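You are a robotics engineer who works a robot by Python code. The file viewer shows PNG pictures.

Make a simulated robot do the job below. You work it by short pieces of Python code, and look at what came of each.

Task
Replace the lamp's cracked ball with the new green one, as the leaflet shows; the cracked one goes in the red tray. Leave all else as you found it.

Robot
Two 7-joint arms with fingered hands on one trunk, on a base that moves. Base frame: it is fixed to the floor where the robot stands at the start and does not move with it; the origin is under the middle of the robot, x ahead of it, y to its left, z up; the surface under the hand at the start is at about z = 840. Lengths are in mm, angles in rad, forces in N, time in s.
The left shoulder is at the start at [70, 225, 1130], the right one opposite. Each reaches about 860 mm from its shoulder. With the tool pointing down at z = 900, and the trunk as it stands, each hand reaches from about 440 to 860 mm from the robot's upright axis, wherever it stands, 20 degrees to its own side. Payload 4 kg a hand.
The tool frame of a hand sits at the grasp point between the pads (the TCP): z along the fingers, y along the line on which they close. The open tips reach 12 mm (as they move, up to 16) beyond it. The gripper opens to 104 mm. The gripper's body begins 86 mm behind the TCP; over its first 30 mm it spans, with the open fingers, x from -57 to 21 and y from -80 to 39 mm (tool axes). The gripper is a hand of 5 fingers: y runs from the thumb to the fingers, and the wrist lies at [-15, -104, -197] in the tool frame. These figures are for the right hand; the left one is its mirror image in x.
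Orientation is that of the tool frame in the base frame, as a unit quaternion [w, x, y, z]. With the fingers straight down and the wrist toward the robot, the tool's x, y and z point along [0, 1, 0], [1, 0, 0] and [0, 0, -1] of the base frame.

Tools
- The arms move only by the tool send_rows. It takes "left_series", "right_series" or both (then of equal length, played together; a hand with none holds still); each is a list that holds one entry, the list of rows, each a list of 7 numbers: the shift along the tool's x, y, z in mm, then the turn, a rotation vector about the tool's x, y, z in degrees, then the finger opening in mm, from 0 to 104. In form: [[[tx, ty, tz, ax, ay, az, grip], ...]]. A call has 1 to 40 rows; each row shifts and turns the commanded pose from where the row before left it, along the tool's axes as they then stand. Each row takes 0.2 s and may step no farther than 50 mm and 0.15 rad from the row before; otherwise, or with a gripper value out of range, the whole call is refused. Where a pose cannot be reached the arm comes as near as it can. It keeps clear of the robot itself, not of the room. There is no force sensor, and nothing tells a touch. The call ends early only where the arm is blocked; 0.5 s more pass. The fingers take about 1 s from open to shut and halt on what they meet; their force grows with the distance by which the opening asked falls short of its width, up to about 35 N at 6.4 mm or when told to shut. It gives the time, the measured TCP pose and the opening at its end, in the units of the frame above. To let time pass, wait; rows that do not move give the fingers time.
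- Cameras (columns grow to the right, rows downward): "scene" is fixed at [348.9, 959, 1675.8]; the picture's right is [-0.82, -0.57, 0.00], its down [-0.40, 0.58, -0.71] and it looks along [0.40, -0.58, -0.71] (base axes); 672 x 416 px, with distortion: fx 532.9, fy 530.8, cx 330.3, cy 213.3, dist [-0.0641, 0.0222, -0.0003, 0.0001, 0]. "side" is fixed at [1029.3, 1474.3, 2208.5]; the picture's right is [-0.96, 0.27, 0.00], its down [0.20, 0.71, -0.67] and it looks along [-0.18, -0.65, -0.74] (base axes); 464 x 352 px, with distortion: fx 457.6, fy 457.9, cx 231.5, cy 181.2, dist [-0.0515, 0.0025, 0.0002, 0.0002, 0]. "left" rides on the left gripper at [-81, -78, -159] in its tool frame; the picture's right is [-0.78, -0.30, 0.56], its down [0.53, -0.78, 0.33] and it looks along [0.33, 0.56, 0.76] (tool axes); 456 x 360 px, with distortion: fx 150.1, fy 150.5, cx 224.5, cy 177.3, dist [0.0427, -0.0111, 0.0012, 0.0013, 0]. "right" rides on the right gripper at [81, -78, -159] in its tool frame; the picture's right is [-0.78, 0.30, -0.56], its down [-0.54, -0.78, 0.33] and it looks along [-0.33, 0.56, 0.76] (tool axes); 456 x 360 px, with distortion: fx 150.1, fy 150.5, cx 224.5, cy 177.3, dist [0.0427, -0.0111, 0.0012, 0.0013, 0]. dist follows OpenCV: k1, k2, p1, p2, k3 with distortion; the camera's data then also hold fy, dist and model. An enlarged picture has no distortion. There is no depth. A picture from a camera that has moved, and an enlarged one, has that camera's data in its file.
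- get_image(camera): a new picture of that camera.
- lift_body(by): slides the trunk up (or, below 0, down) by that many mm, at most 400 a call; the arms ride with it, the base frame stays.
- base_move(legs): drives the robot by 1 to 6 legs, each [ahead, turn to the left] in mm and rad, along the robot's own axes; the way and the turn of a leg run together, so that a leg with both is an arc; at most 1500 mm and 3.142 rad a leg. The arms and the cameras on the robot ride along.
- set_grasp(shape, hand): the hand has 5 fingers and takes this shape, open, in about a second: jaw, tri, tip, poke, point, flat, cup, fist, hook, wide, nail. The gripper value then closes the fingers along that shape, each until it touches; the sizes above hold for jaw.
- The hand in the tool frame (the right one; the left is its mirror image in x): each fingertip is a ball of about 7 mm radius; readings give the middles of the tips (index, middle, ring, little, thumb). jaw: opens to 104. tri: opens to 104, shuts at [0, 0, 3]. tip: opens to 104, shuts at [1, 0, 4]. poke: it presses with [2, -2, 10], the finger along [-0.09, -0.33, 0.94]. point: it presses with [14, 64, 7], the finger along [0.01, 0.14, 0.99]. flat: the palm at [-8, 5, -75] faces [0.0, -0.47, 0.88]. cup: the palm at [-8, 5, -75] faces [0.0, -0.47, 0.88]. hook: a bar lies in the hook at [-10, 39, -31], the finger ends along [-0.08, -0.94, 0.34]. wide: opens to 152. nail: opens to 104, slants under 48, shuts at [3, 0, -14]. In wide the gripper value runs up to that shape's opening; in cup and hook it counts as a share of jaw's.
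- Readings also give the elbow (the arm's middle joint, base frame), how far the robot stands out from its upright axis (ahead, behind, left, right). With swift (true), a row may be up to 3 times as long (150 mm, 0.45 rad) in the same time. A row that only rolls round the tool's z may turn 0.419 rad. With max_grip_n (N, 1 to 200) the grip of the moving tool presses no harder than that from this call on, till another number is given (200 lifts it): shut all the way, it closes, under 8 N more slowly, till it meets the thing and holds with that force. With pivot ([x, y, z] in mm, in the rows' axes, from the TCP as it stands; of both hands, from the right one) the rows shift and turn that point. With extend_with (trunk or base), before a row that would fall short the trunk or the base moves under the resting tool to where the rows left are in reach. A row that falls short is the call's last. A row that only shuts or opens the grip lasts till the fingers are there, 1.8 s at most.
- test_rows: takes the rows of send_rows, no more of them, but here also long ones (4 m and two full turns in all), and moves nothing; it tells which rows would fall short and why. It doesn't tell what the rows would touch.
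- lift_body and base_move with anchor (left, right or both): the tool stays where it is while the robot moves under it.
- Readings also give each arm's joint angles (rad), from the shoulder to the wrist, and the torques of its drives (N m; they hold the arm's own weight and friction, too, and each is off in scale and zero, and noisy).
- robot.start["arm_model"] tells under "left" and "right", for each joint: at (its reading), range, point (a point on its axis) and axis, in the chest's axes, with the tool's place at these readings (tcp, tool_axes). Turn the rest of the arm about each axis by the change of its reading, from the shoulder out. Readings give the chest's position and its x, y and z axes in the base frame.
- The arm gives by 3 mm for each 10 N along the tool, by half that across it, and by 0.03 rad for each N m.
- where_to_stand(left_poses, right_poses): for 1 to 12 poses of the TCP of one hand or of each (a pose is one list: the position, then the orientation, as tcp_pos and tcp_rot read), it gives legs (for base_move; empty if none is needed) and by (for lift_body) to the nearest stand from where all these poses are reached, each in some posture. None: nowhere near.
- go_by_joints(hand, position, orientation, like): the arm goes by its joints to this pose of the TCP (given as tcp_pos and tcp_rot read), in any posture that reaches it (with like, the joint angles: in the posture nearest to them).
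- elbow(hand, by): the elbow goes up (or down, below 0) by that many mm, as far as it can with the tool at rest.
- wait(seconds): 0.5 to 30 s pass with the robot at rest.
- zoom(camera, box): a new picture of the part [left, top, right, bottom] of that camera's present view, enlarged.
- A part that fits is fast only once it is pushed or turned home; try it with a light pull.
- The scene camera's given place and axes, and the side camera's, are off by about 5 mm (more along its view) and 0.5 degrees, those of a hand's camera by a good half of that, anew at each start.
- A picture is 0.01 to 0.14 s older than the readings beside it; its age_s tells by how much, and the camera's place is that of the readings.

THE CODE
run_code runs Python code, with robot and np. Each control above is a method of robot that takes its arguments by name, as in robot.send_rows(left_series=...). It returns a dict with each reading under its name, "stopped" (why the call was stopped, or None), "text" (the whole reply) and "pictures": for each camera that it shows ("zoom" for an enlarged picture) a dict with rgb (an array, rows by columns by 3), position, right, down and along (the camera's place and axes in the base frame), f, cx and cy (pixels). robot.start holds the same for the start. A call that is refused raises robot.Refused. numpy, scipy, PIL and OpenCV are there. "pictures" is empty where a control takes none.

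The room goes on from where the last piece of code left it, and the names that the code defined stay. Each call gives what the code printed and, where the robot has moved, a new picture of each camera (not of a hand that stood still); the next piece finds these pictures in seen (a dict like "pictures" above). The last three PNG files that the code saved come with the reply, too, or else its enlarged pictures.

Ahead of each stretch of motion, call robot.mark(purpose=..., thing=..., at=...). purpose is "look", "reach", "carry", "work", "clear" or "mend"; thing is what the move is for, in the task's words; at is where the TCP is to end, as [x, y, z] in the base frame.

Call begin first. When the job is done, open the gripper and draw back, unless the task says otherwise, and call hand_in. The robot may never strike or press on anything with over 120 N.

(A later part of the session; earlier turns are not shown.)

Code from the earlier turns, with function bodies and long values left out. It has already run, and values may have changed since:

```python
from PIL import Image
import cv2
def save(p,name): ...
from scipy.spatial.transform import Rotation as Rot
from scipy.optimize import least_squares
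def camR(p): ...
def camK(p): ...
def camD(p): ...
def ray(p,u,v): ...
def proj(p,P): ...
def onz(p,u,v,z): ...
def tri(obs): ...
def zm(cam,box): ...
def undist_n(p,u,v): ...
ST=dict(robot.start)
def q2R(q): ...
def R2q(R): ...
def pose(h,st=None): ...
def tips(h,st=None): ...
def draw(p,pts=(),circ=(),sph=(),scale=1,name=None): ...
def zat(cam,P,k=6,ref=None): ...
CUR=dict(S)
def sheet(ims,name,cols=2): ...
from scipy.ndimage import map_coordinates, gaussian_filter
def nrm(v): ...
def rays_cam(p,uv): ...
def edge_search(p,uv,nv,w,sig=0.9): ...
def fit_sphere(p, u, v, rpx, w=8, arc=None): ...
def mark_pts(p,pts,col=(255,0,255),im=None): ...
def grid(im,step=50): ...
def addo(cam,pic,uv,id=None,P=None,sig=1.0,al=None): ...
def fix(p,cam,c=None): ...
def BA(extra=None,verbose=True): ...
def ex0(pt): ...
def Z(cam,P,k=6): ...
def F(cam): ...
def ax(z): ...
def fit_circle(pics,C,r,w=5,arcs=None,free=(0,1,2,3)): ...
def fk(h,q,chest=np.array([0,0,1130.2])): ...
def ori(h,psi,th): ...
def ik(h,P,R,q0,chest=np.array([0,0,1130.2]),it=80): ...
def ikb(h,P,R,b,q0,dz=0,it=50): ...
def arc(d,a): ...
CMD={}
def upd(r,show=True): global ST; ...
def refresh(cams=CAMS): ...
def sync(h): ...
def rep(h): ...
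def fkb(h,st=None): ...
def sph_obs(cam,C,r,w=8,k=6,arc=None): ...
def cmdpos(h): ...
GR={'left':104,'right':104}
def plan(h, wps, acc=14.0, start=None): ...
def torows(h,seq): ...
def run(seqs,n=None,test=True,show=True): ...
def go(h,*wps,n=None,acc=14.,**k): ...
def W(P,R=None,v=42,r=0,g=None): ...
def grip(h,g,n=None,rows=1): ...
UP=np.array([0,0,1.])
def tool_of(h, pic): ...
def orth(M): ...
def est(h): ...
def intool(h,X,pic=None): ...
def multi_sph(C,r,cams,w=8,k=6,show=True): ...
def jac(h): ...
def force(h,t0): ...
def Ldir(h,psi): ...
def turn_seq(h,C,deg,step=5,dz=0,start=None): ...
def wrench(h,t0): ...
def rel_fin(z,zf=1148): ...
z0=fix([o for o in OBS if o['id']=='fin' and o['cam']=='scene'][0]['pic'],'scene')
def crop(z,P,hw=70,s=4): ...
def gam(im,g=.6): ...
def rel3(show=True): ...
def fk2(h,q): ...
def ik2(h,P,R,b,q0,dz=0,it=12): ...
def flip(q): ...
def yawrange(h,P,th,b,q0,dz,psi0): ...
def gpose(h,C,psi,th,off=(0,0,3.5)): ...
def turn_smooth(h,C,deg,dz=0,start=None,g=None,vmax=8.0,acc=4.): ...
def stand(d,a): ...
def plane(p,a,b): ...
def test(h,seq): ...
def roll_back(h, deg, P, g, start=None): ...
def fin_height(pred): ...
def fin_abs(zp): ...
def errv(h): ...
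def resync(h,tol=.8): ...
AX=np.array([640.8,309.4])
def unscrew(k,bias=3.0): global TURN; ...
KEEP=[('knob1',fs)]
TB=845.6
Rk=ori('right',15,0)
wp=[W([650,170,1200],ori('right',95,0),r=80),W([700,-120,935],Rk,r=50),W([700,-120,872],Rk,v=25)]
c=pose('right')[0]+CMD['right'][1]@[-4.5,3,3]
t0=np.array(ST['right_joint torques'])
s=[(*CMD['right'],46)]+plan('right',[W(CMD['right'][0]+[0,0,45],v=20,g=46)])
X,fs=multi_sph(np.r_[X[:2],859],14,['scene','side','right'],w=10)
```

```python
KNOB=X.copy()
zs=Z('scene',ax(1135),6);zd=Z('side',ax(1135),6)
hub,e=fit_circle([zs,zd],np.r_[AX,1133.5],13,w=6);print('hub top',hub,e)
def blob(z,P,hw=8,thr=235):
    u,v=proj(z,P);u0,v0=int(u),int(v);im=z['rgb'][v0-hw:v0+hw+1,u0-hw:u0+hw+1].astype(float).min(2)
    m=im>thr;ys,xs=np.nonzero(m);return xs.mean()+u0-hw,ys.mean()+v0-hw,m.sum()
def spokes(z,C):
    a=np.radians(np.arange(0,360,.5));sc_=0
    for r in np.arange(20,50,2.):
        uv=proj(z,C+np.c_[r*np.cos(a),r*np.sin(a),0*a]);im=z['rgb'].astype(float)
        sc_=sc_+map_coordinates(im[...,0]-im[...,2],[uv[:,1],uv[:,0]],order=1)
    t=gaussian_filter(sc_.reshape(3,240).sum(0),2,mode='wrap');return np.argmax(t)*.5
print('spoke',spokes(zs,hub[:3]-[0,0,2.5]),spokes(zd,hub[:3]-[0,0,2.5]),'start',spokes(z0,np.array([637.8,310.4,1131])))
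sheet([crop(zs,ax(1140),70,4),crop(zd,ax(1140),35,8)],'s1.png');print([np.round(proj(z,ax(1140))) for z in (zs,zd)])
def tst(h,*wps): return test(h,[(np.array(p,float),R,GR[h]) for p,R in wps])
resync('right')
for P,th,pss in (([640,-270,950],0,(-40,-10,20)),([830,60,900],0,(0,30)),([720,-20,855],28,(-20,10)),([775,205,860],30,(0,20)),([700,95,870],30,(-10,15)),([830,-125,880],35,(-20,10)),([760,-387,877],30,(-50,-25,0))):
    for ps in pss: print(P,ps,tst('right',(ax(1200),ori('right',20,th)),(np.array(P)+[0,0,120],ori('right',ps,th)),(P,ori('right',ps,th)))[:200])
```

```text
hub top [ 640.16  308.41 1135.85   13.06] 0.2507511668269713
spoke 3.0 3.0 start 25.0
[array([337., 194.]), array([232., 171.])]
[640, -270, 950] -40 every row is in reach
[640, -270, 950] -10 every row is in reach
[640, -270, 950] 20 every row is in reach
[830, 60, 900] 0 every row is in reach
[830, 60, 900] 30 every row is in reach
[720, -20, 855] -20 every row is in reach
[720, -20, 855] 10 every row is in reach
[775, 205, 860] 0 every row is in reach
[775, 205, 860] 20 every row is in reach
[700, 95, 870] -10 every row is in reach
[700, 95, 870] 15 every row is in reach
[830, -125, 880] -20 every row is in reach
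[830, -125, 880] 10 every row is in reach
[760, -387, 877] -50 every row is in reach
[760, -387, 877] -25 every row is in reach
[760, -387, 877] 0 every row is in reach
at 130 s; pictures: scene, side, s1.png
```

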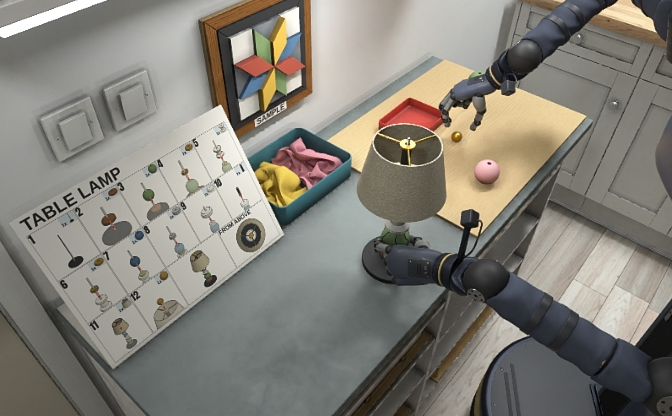

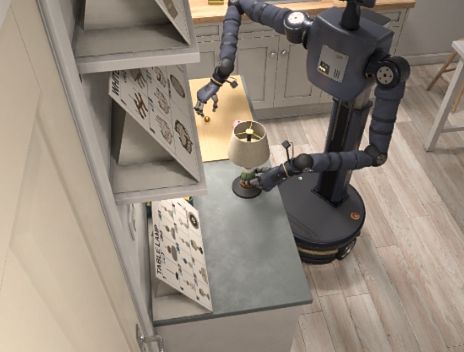

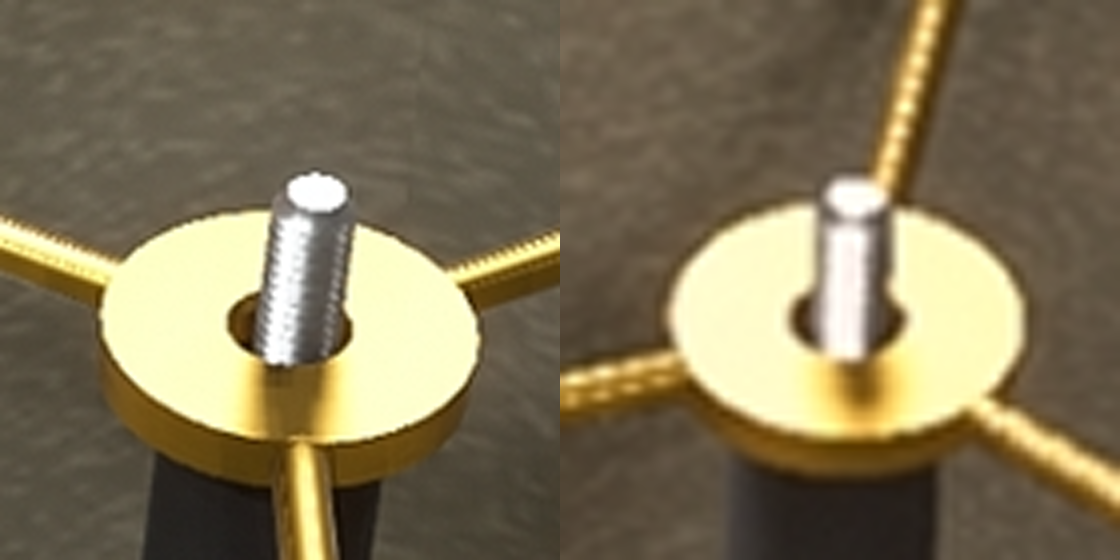

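```python
TIP,e=tri([(zs,345.6,171.6),(zd,233.45,160.2)]);print('rod tip',TIP,e)
OBS_T=[('scene',zs,(345.6,171.6)),('side',zd,(233.45,160.2))]
robot.mark(purpose='reach',thing="lamp's shade",at=[640.2,308.4,1136.4])
r=upd(robot.set_grasp(shape='tip',hand='right'));GR['right']=104;print(r['right_fingertips'])
resync('right')
Rs=ori('right',33,0);AX=hub[:2].copy()
go('right',W([690,0,1120],ori('right',22,0),r=100,g=46),W([650,200,1200],Rs,r=60),W(ax(1195),Rs,r=25),W(ax(1165),Rs,v=20))
refresh()
print(errv('right'),est('right')-CMD['right'][0],ST['right_fingertips'])
zr=Z('right',ax(1140),6)
hr,e=fit_circle([zr],hub[:3],13.05,w=14,free=(0,1));print(hr,e)
sheet([draw(zr,circ=[(hr[:3],13.05)],pts=[TIP],scale=2),draw(Z('scene',ax(1150),6),sph=[(t,7) for t in tips('right')[[0,4]]])],'s1.png')
```

```text
rod tip [ 639.7   308.3  1147.39] [0.2 0.2]
[[1.3, 59.3, 2.6], [-8.8, -4.7, -44.1], [-25.4, -6.8, -55.0], [-37.0, -7.7, -62.6], [0.4, -57.1, 2.3]]
right t=135.1 P[ 640.1  309.1 1163.8] open 46.5 err [-0.06  0.69 -1.2 ] rot [-0.11 -0.2  -0.33] q [ 1.72  0.36 -1.46  1.68  1.11 -1.51  1.24] chest z 1263.0
[-0.4   0.88 -0.33] [-0.45  0.72 -0.58] [[0.1, 30.2, 3.3], [-8.4, -4.4, -47.3], [-25.4, -6.8, -55.0], [-36.8, -8.0, -62.0], [-0.2, -29.4, 3.2]]
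[ 638.96  309.47 1135.85   13.05] 0.28691033743576155
at 135 s; pictures: scene, right, side, s1.png
```

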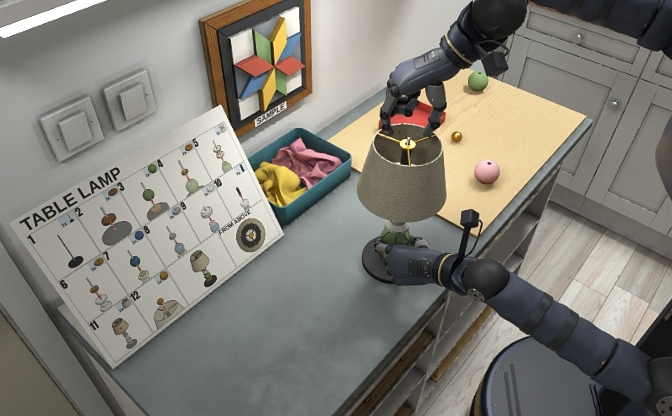

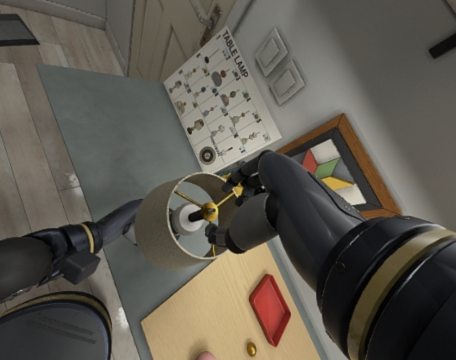

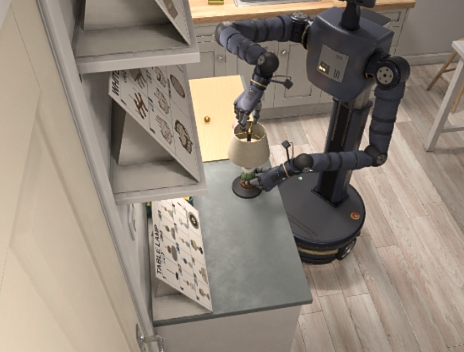

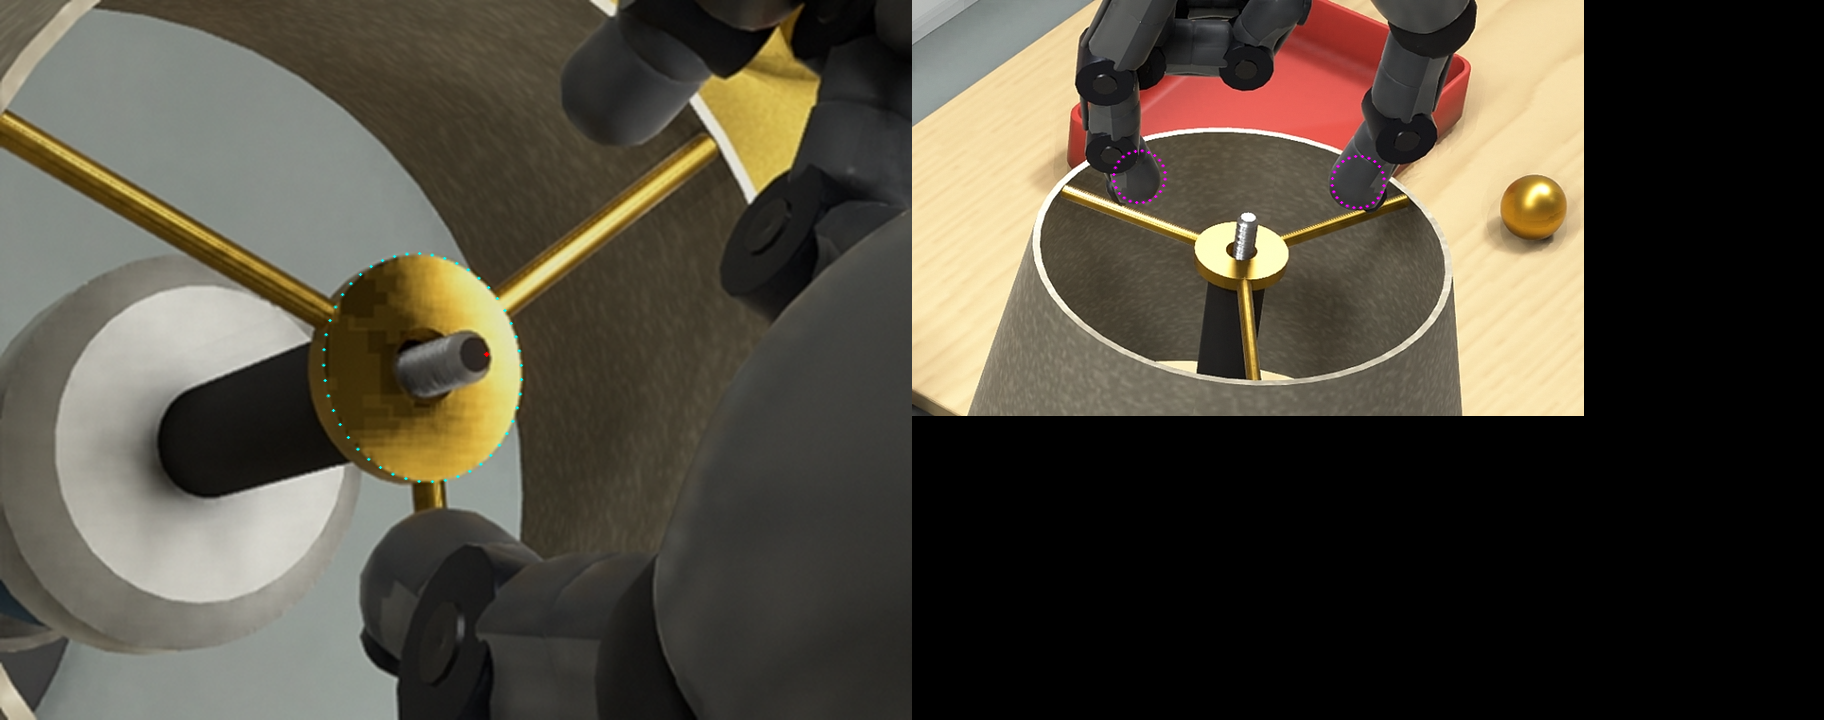

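```python
resync('right')
go('right',W(ax(1136.8),Rs,v=12))
print(errv('right'))
grip('right',0,n=10)
refresh()
print(errv('right'),est('right'))
zs=Z('scene',ax(1135),6);zd=Z('side',ax(1135),6)
hub2,e=fit_circle([zs,zd],hub[:3],13.05,w=6,free=(0,1,2));print(hub2,e)
sheet([crop(zs,ax(1138),120,3),gam(crop(Z('right',ax(1135),6),ax(1135),180,2))],'s1.png')
```

```text
resync right [ 1.63  0.26 -0.16]
right t=136.1 P[ 639.6  307.2 1136.2] open 46.5 err [-0.56 -1.21 -0.6 ] rot [-0.01 -0.26 -0.33] q [ 1.69  0.37 -1.5   1.72  1.07 -1.48  1.28] chest z 1263.7
[-1.24 -1.29 -0.11]
right t=137.8 P[ 639.6  307.3 1136.2] open 23.5 err [-0.56 -1.11 -0.6 ] rot [-0.01 -0.26 -0.33] q [ 1.69  0.37 -1.5   1.72  1.07 -1.48  1.28] chest z 1263.7
[[0.5, 14.6, 3.5], [-8.9, -4.1, -50.0], [-24.2, -6.9, -59.0], [-37.1, -8.2, -63.8], [0.5, -18.5, 2.2]]
[-1.62 -0.87 -0.17] [ 638.54  307.68 1136.55]
[ 639.32  306.88 1135.79   13.05] 0.8596982705254568
at 138 s; pictures: scene, right, side, s1.png
```

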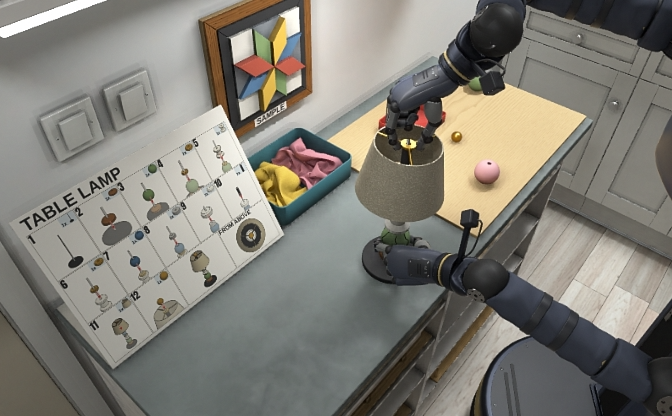

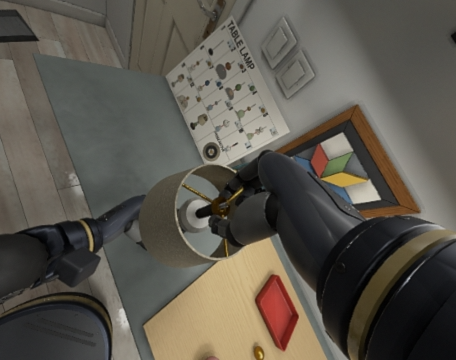

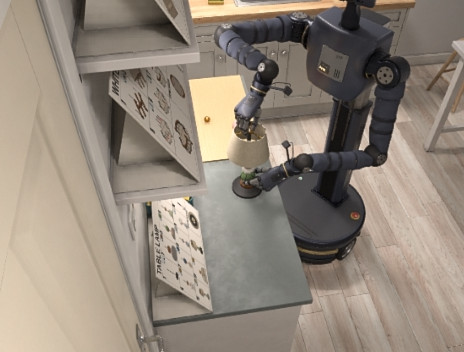

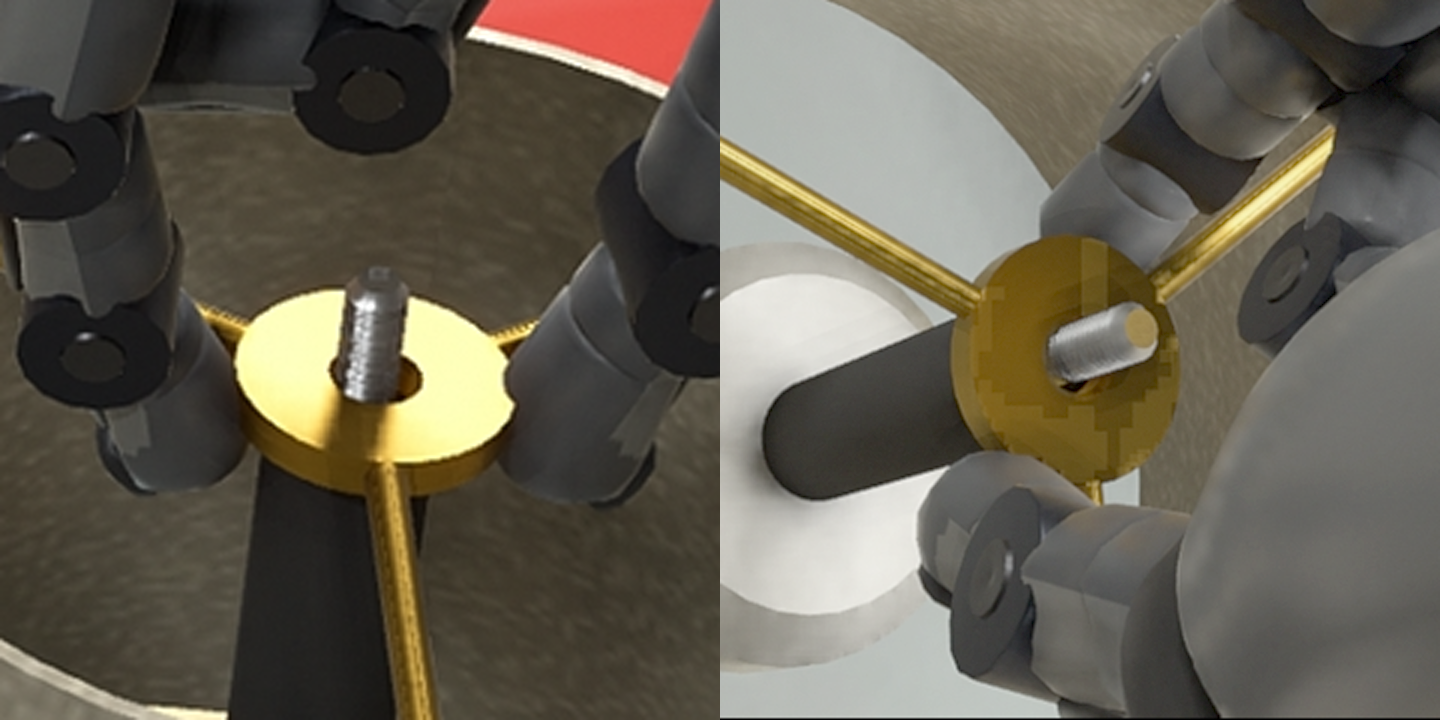

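```python
def cmdpos(h,n=3):
    out=[];R=CMD[h][1] if h in CMD else pose(h)[1];tt=np.array(ST[h+'_fingertips'])
    for k in range(n):
        d=np.ones(3)*k/n;r=robot.test_rows(**{h+'_series':[[[*[float(x) for x in R.T@d],0,0,0,GR[h]]]]})
        key=[k for k in r if 'fingertips at' in k and k.startswith(h)][0];out.append(np.array(r[key],float)-tt@R.T-d)
    cmdpos.last=np.mean(out,0);return cmdpos.last.mean(0)
for i in range(2): print(cmdpos('right')-CMD['right'][0]);print(cmdpos.last-CMD['right'][0])
def basis(t):
    n=nrm([t[0],t[1],1]);a=nrm(np.cross([0,1,0],n));return a,np.cross(n,a),n
def fit_rev(pics,C,rings,t=(0,0),w=6,free=(0,1,2,3,4),ret=False):
    # body of revolution: rings = [(height over C, radius, arc or None)], arc in degrees from the side that faces the camera
    x=np.r_[C,t].astype(float);free=list(free)
    def pts(x,hh,r,an):
        a,b,n=basis(x[3:5]);return x[:3]+hh*n+r*(np.outer(np.cos(an),a)+np.outer(np.sin(an),b))
    for ww in (w,max(2.5,w/2),2):
        data=[]
        for p in pics:
            a0=np.arctan2(*(p['position'][:2]-x[:2])[::-1]);sc_=.5 if p['cam']=='side' else 1
            for hh,r,arc in rings:
                an=a0+np.radians(np.arange(*(arc or (-180,180)),3.))
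                uv=proj(p,pts(x,hh,r,an));tg=proj(p,pts(x,hh,r,an+.01))-uv;nv=np.c_[tg[:,1],-tg[:,0]];nv/=np.linalg.norm(nv,axis=1)[:,None]
                e=edge_search(p,uv,nv,max(1.75,ww*sc_));ok=e[:,2]>4
                if ok.sum()>2:data.append((p,hh,r,an[ok],e[ok,:2],nv[ok]))
        def res(y):
            xx=x.copy();xx[free]=y
            return np.concatenate([((proj(p,pts(xx,hh,r,an))-e)*nv).sum(1) for p,hh,r,an,e,nv in data])
        s=least_squares(res,x[free],loss='cauchy',f_scale=.6,x_scale=np.array([1,1,1,.02,.02])[free]);x[free]=s.x
    fit_rev.q=(np.abs(s.fun)<.8).mean();return x
def draw_rev(p,x,rings,scale=1,im=None):
    im=cv2.resize(p['rgb'].astype(np.uint8),None,fx=scale,fy=scale,interpolation=cv2.INTER_CUBIC) if im is None else im
    a,b,n=basis(x[3:5]);a0=np.arctan2(*(p['position'][:2]-x[:2])[::-1])
    for hh,r,arc in rings:
        an=a0+np.radians(np.arange(*(arc or (-180,180)),10.))
        for uv in proj(p,x[:3]+hh*n+r*(np.outer(np.cos(an),a)+np.outer(np.sin(an),b))): cv2.circle(im,tuple(int(round(((c+.5)*scale-.5)*16)) for c in uv),12,(255,0,255),-1,cv2.LINE_AA,4)
    return im
SHADE=[(0,56.15,None),(-103.7,80.26,(-80,80))]
zz=[Z('scene',ax(1090),3.5),Z('side',ax(1090),6),Z('right',ax(1100),2.2)]
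xs=fit_rev(zz[:2],np.r_[AX,1135.8],SHADE,w=12);print(xs[:3],np.degrees(xs[3:]),fit_rev.q)
sheet([draw_rev(p,xs,SHADE) for p in zz],'s1.png',3)
```

```text
[ 0.38 -0.48  0.18]
[[ 0.87 -0.44  0.7 ]
 [ 0.44 -0.04  0.2 ]
 [ 0.45 -1.02 -0.8 ]
 [ 0.18 -0.16  0.4 ]
 [-0.03 -0.75  0.4 ]]
[ 0.38 -0.48  0.18]
[[ 0.87 -0.44  0.7 ]
 [ 0.44 -0.04  0.2 ]
 [ 0.45 -1.02 -0.8 ]
 [ 0.18 -0.16  0.4 ]
 [-0.03 -0.75  0.4 ]]
[ 638.94  307.48 1136.29] [-2.16 -1.78] 0.8773006134969326
at 138 s; pictures: scene, side
```

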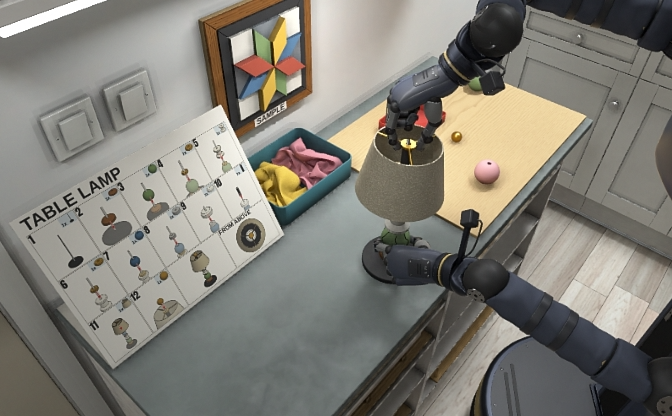

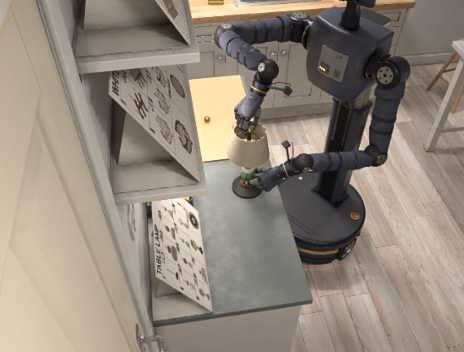

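```python
def resync(h,tol=2.0):
    c=cmdpos(h);d=c-CMD[h][0]
    if np.linalg.norm(d)>tol: print('  resync',h,d);CMD[h]=(c,CMD[h][1])
robot.mark(purpose='carry',thing="lamp's shade",at=[640,-270,950])
P=CMD['right'][0]+[1,1,0]
go('right',W(P+[0,0,16],v=5,r=5),W(P+[0,0,140],v=28),acc=7)
refresh()
print(errv('right'),ST['right_fingertips'])
c=est('right');zz=[Z('scene',c-[0,0,45],3.3),Z('side',c-[0,0,45],6)]
xs=fit_rev(zz,c,SHADE,t=np.radians([-2,-2]),w=14);print(xs[:3]-c,np.degrees(xs[3:]),fit_rev.q)
sheet([draw_rev(p,xs,SHADE) for p in zz]+[Z('scene',ax(1060),4.5)['rgb'],Z('side',ax(1060),6)['rgb']],'s1.png',2)
```

```text
right t=140.3 P[ 641.2  307.7 1278.9] open 20.6 err [ 0.04 -1.71  2.1 ] rot [-0.01 -0.26 -0.33] q [ 1.9   0.31 -1.36  1.51  1.28 -1.63  1.1 ] chest z 1263.8
[-0.76 -1.92  2.05] [[1.2, 14.3, 3.2], [-8.4, -3.5, -57.7], [-24.9, -3.9, -65.1], [-37.1, -6.2, -70.0], [0.5, -17.8, 2.3]]
[-0.09  1.26  2.11] [-8.77 -6.46] 0.7738095238095238
at 140 s; pictures: scene, right, side, s1.png
```

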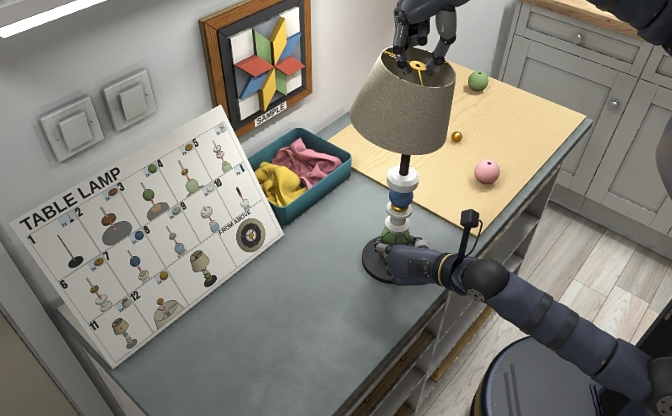

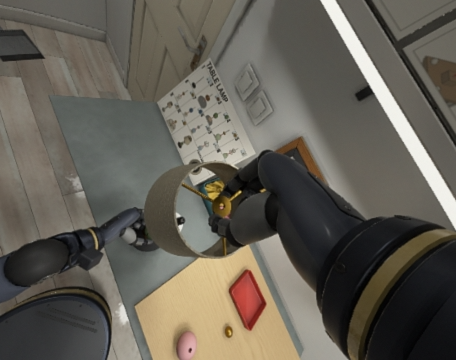

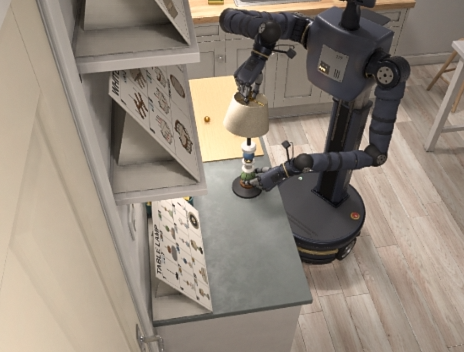

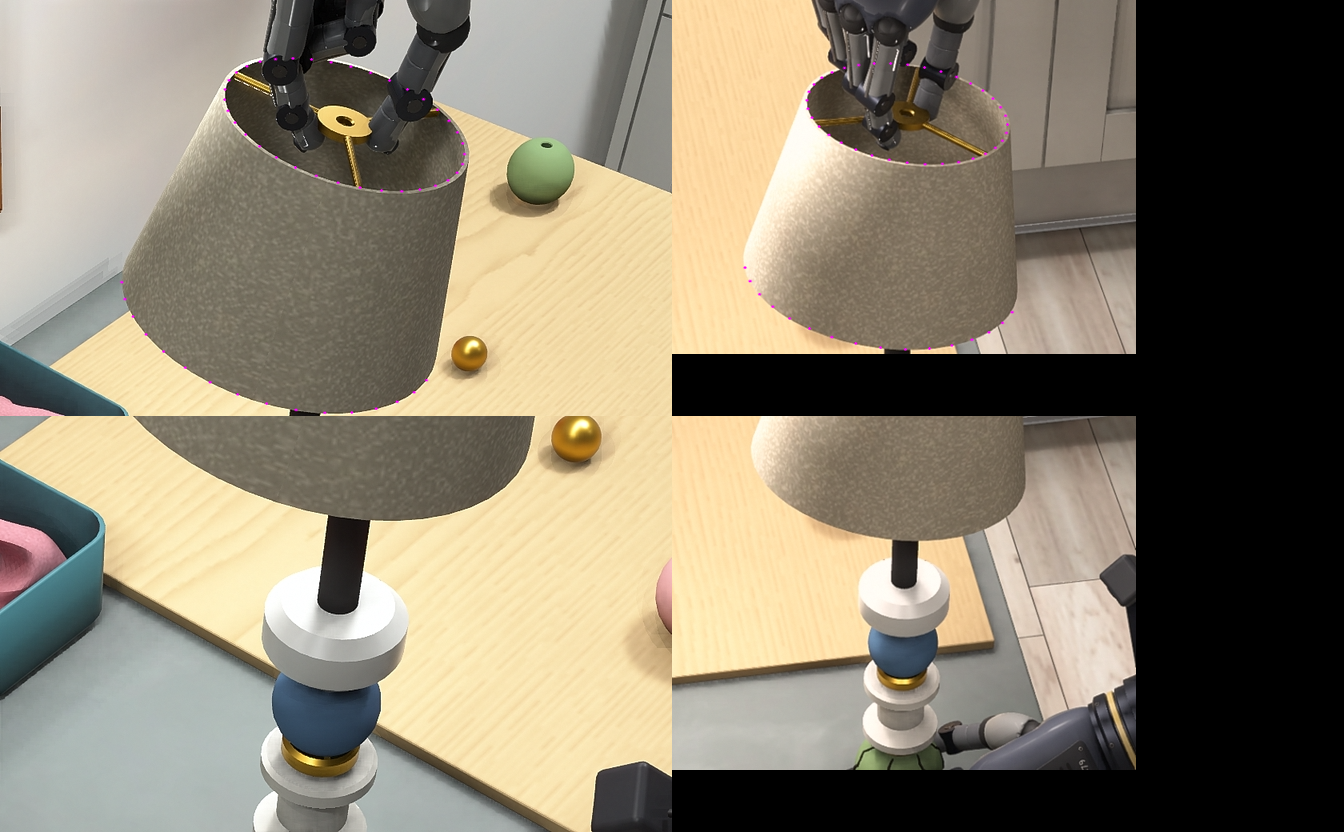

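```python
def level(n):
    n=nrm(n);a=np.cross(n,UP);s=np.linalg.norm(a);return Rot.from_rotvec(a/max(s,1e-9)*np.arcsin(s)).as_matrix()
def Rz(d): return Rot.from_euler('z',d,degrees=True).as_matrix()
n_sh=basis(xs[3:])[2];Rl=level(n_sh)@Rs
Rp=Rz(-23)@Rl;P=CMD['right'][0]
wp=[W([650,150,1275],Rz(-5)@Rl,r=90,v=34),W([635,-272,1090],Rp,r=70,v=34),W([635,-272,975],Rp,v=22)]
s=plan('right',wp,acc=7);print(len(s),test('right',s))
run({'right':s})
refresh()
print(errv('right'),ST['right_fingertips'])
c=est('right');zz=[Z('scene',c-[0,0,45],4.5),Z('side',c-[0,0,45],6)]
xs=fit_rev(zz,c+[0,0,2],SHADE,w=14);print(xs[:3],xs[:3]-c,np.degrees(xs[3:]),fit_rev.q)
sheet([draw_rev(p,xs,SHADE) for p in zz]+[Z('right',c,3)['rgb']],'s1.png',3)
```

```text
26 every row is in reach
right t=146.0 P[ 631.8 -272.5  973.5] open 20.3 err [-3.2 -0.5 -1.5] rot [-0.11  0.22 -0.37] q [ 1.61  2.11 -1.87  2.2   1.15 -0.97  0.54] chest z 1267.2
[-3.92 -0.7  -0.38] [[1.2, 14.3, 3.2], [-8.4, -3.5, -57.7], [-24.9, -3.9, -65.1], [-37.1, -6.2, -70.0], [0.5, -17.8, 2.3]]
[ 632.7  -273.49  976.68] [ 1.05 -0.52  2.82] [-1.61 -0.14] 0.6139817629179332
at 146 s; pictures: scene, right, side
```

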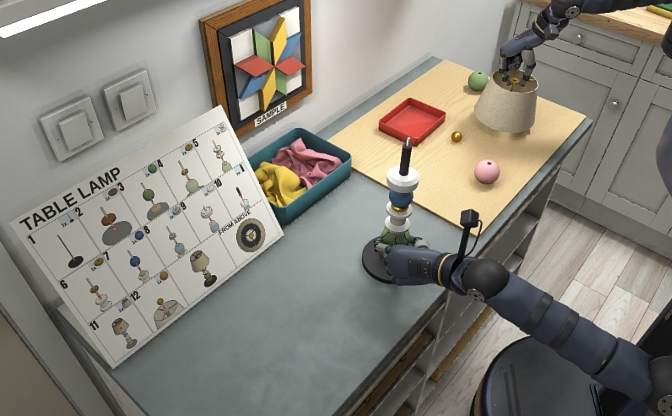

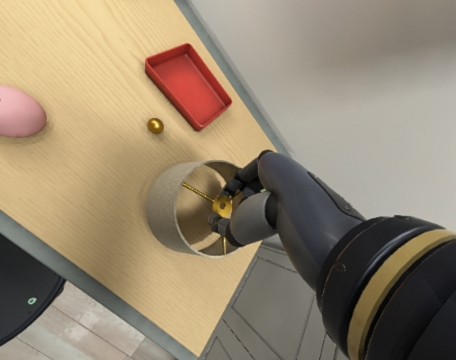

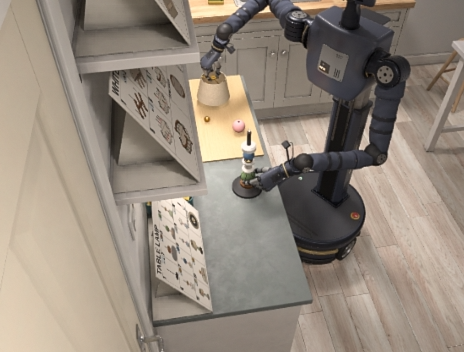

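```python
resync('right');t0=np.array(ST['right_joint torques']);P=CMD['right'][0]
go('right',W(P-[0,0,20],v=12,r=3),W(P-[0,0,27.5],v=4))
print(force('right',t0),errv('right'))
robot.mark(purpose='clear',thing="lamp's shade",at=list(CMD['right'][0]+[0,0,50]))
s=[(*CMD['right'],46)]+plan('right',[W(CMD['right'][0]+[0,0,50],v=22,g=46)])
run({'right':s})
refresh()
zz=[Z('scene',[633,-273,900],4.5),Z('side',[633,-273,900],6),Z('right',[633,-273,930],2.5)]
xs=fit_rev(zz,[633,-273,949.3],SHADE,w=10);print(xs[:3],np.degrees(xs[3:]),fit_rev.q);SHADE_P=xs.copy()
za=Z('scene',ax(1095),6);zb=Z('scene',ax(990),6);zl=Z('left',ax(1000),2.2)
def ruler(z,z0_,z1_,scale=2):
    im=cv2.resize(z['rgb'].astype(np.uint8),None,fx=scale,fy=scale,interpolation=cv2.INTER_CUBIC);return im
sheet([ruler(za,0,0),ruler(zb,0,0)],'s1.png',1);Image.fromarray(gam(ruler(zl,0,0))).save('s2.png')
```

```text
right t=147.0 P[ 632.  -271.6  948.4] open 20.8 err [-3.   0.4  0.9] rot [-0.11  0.22 -0.37] q [ 1.63  2.08 -1.97  2.17  1.08 -0.91  0.58] chest z 1266.8
(array([ 1.15,  0.67, -3.69]), array([-0.72, -0.52,  0.51, -0.06,  0.1 , -0.26, -0.04])) [-3.12  0.33  1.94]
right t=149.5 P[ 631.8 -272.   998.7] open 45.6 err [-3.2  0.   1.2] rot [-0.09  0.05 -0.3 ] q [ 1.61  2.12 -1.76  2.22  1.23 -1.05  0.51] chest z 1258.7
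[ 633.46 -270.58  952.39] [0.02 0.42] 0.6391129032258065
at 150 s; pictures: scene, right, side, s1.png, s2.png
```

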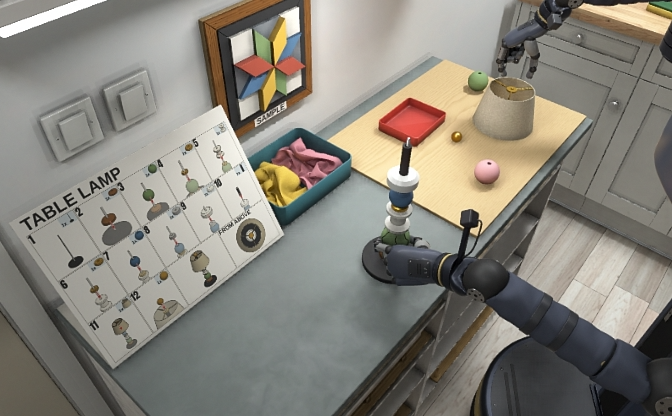

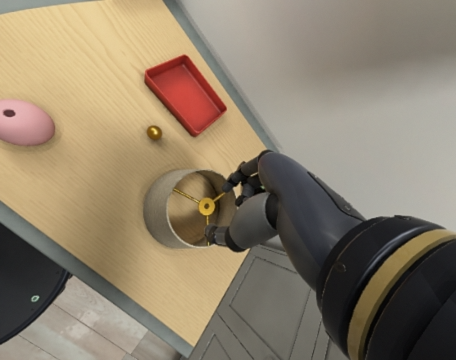

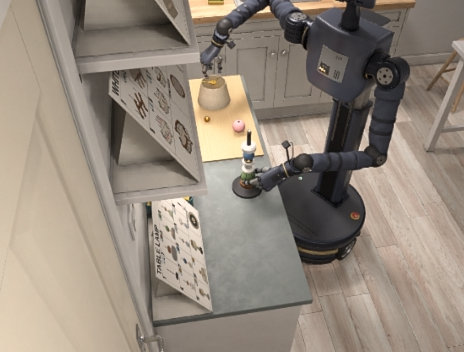

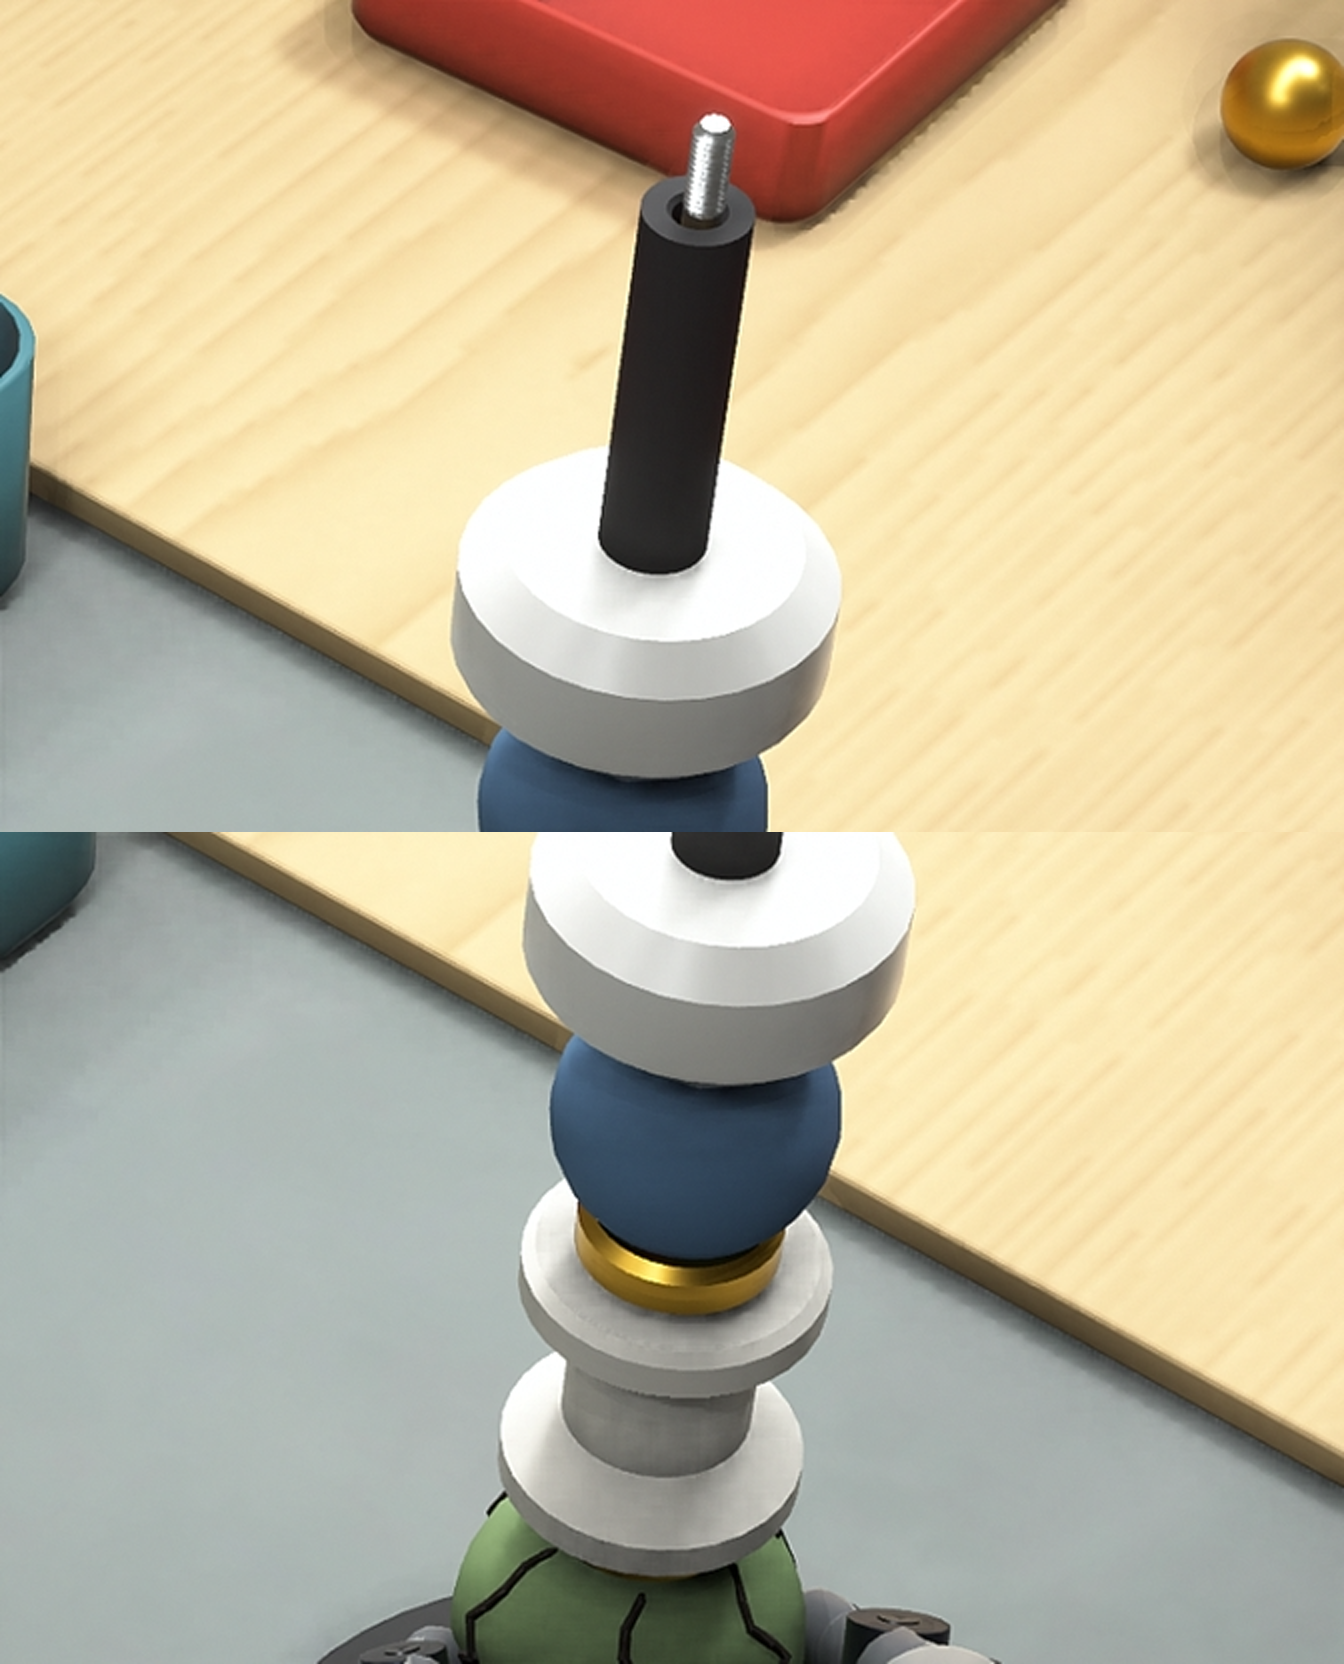

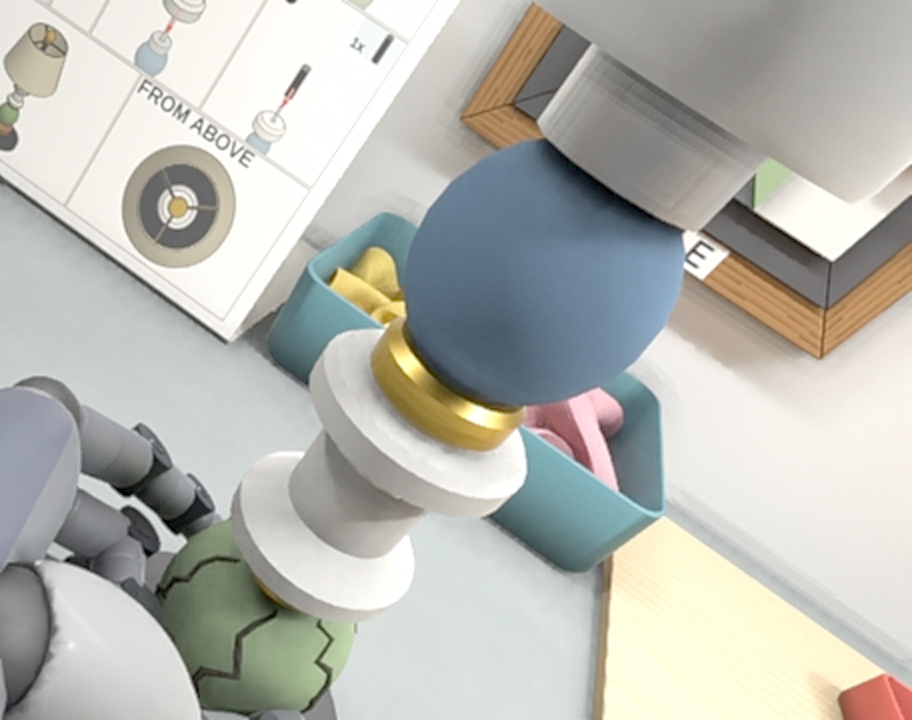

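```python
def rodtip(show=False):
    global TIP
    out=[]
    for cam in('scene','side'):
        z=Z(cam,TIP,6);u,v=proj(z,TIP);hw=14 if cam=='scene' else 8;u0,v0=int(round(u)),int(round(v))
        im=z['rgb'][v0-hw:v0+hw+1,u0-hw:u0+hw+1].astype(float)
        out.append((z,u0-hw,v0-hw,im))
    return out
AX=np.array([640.0,308.2])
def zr_from(z,front,hw):
    def res(x):
        t=np.linspace(0,2*np.pi,721);uv=proj(z,ax(x[0])+x[1]*np.c_[np.cos(t),np.sin(t),0*t]);return [uv[:,1].max()-front,np.ptp(uv[:,0])/2-hw]
    return least_squares(res,[1050,15]).x
for n,z,fr,hw in (('tube top',za,247,57),('tube bot',za,573,54),('disc top',za,641,147),('disc cham',za,700,192),('disc bot',za,778,190),('washer cham',zb,1285-832,104),('washer bot',zb,1314-832,103),('spool top',zb,1355-832,143),('spool cham',zb,1368-832,156),('flange bot',zb,1396-832,155),('waist bot',zb,1476-832,95),('low fl top',zb,1550-832,152),('low fl bot',zb,1576-832,151)):
    print(n,zr_from(z,fr/2-.25,hw/2))
X,fs=multi_sph(ax(1018),21,['scene','side','left'],w=8);print('blue',X,[np.linalg.norm(X-f['o'])*np.sin(f['al']) for f in fs])
print(onz(za,357.3,61.3,1147.4),onz(za,348.3,105.3,1131.8))
zn=Z('left',ax(1040),4)
im=draw(zn,circ=[(ax(1037.5),14),(ax(1050),14),(ax(1050),28)],scale=2);Image.fromarray(gam(im)).save('s2.png')
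```

```text
tube top [1132.03    7.91]
tube bot [1072.29    7.86]
disc top [1071.14   21.42]
disc cham [1065.73   28.09]
disc bot [1050.49   28.12]
washer cham [997.74  15.93]
washer bot [991.43  15.85]
spool top [988.79  22.05]
spool cham [988.02  24.07]
flange bot [981.88  24.02]
waist bot [954.72  15.01]
low fl top [947.49  24.14]
low fl bot [941.43  24.08]
  scene 75 [ 627.04  335.76 1046.53] res [-0.04 -0.25  0.24]
  side 71 [ 653.93  351.33 1061.12] res [ 0.62  0.57 -0.76]
  left 84 [ 632.36  309.45 1020.29] res [-0.16 -0.48 -0.29]
blue [ 639.29  308.7  1018.83] [np.float64(21.91801742557873), np.float64(21.78480885794061), np.float64(22.157452044841705)]
[ 639.65  307.97 1147.4 ] [ 640.53  307.97 1131.8 ]
at 150 s; pictures: s2.png
```

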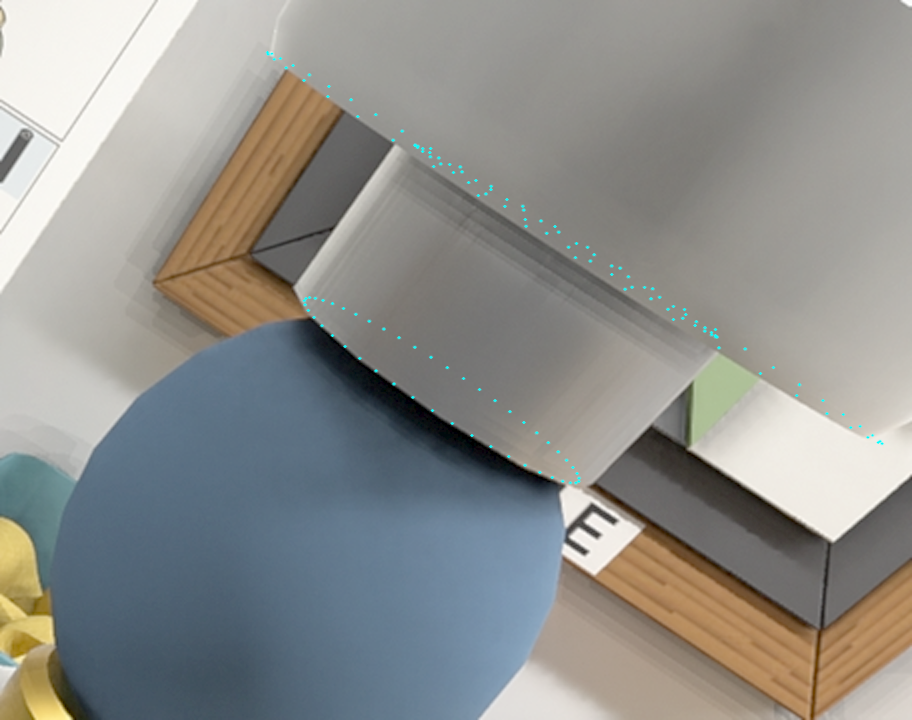

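```python
OFF=np.array([0.5,0,3.0])
def handpic(h): CUR[h]=robot.get_image(camera=h)['pictures'][h]
def close_on(h,C,n,off=OFF,tol=.7):
    handpic(h);R=CMD[h][1];d=np.array(C)-(est(h)+R@off);print('  centring',d)
    s=[(CMD[h][0]+d,R,GR[h])]*2 if np.linalg.norm(d)>tol else []
    s+=[((s[-1] if s else CMD[h])[0],R,0)]
    run({h:s},n=n,test=False);print('  ',ST[h+'_fingertips'][0],ST[h+'_fingertips'][4])
resync('right')
C=np.array([640.3,308.1,1113]);P,R=gpose('right',C,10,20,OFF)
robot.mark(purpose='reach',thing="lamp's black tube",at=list(P))
go('right',W([630,-120,1100],ori('right',10,10),r=90,g=42),W(P-R[:,2]*55+Ldir('right',10)*25,R,r=40),W(P,R,v=16))
close_on('right',C,8)
refresh()
sheet([Z('scene',ax(1105),6)['rgb'],gam(Z('right',C,5)['rgb'])],'s1.png')
```

```text
right t=153.9 P[ 642.9  305.2 1115. ] open 42.4 err [ 2.34 -1.43 -0.65] rot [-0.05 -0.1  -0.13] q [ 1.7   0.47 -1.62  1.85  0.98 -1.37  1.91] chest z 1261.3
  centring [-1.85  1.5   0.8 ]
right t=156.5 P[ 639.1  308.5 1116.1] open 11.1 err [ 0.39  0.37 -0.35] rot [-0.05 -0.1  -0.13] q [ 1.7   0.46 -1.62  1.85  0.98 -1.37  1.92] chest z 1261.3
   [1.8, 10.1, 3.7] [-0.2, -15.5, 2.9]
at 156 s; pictures: scene, right, side, s1.png
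```

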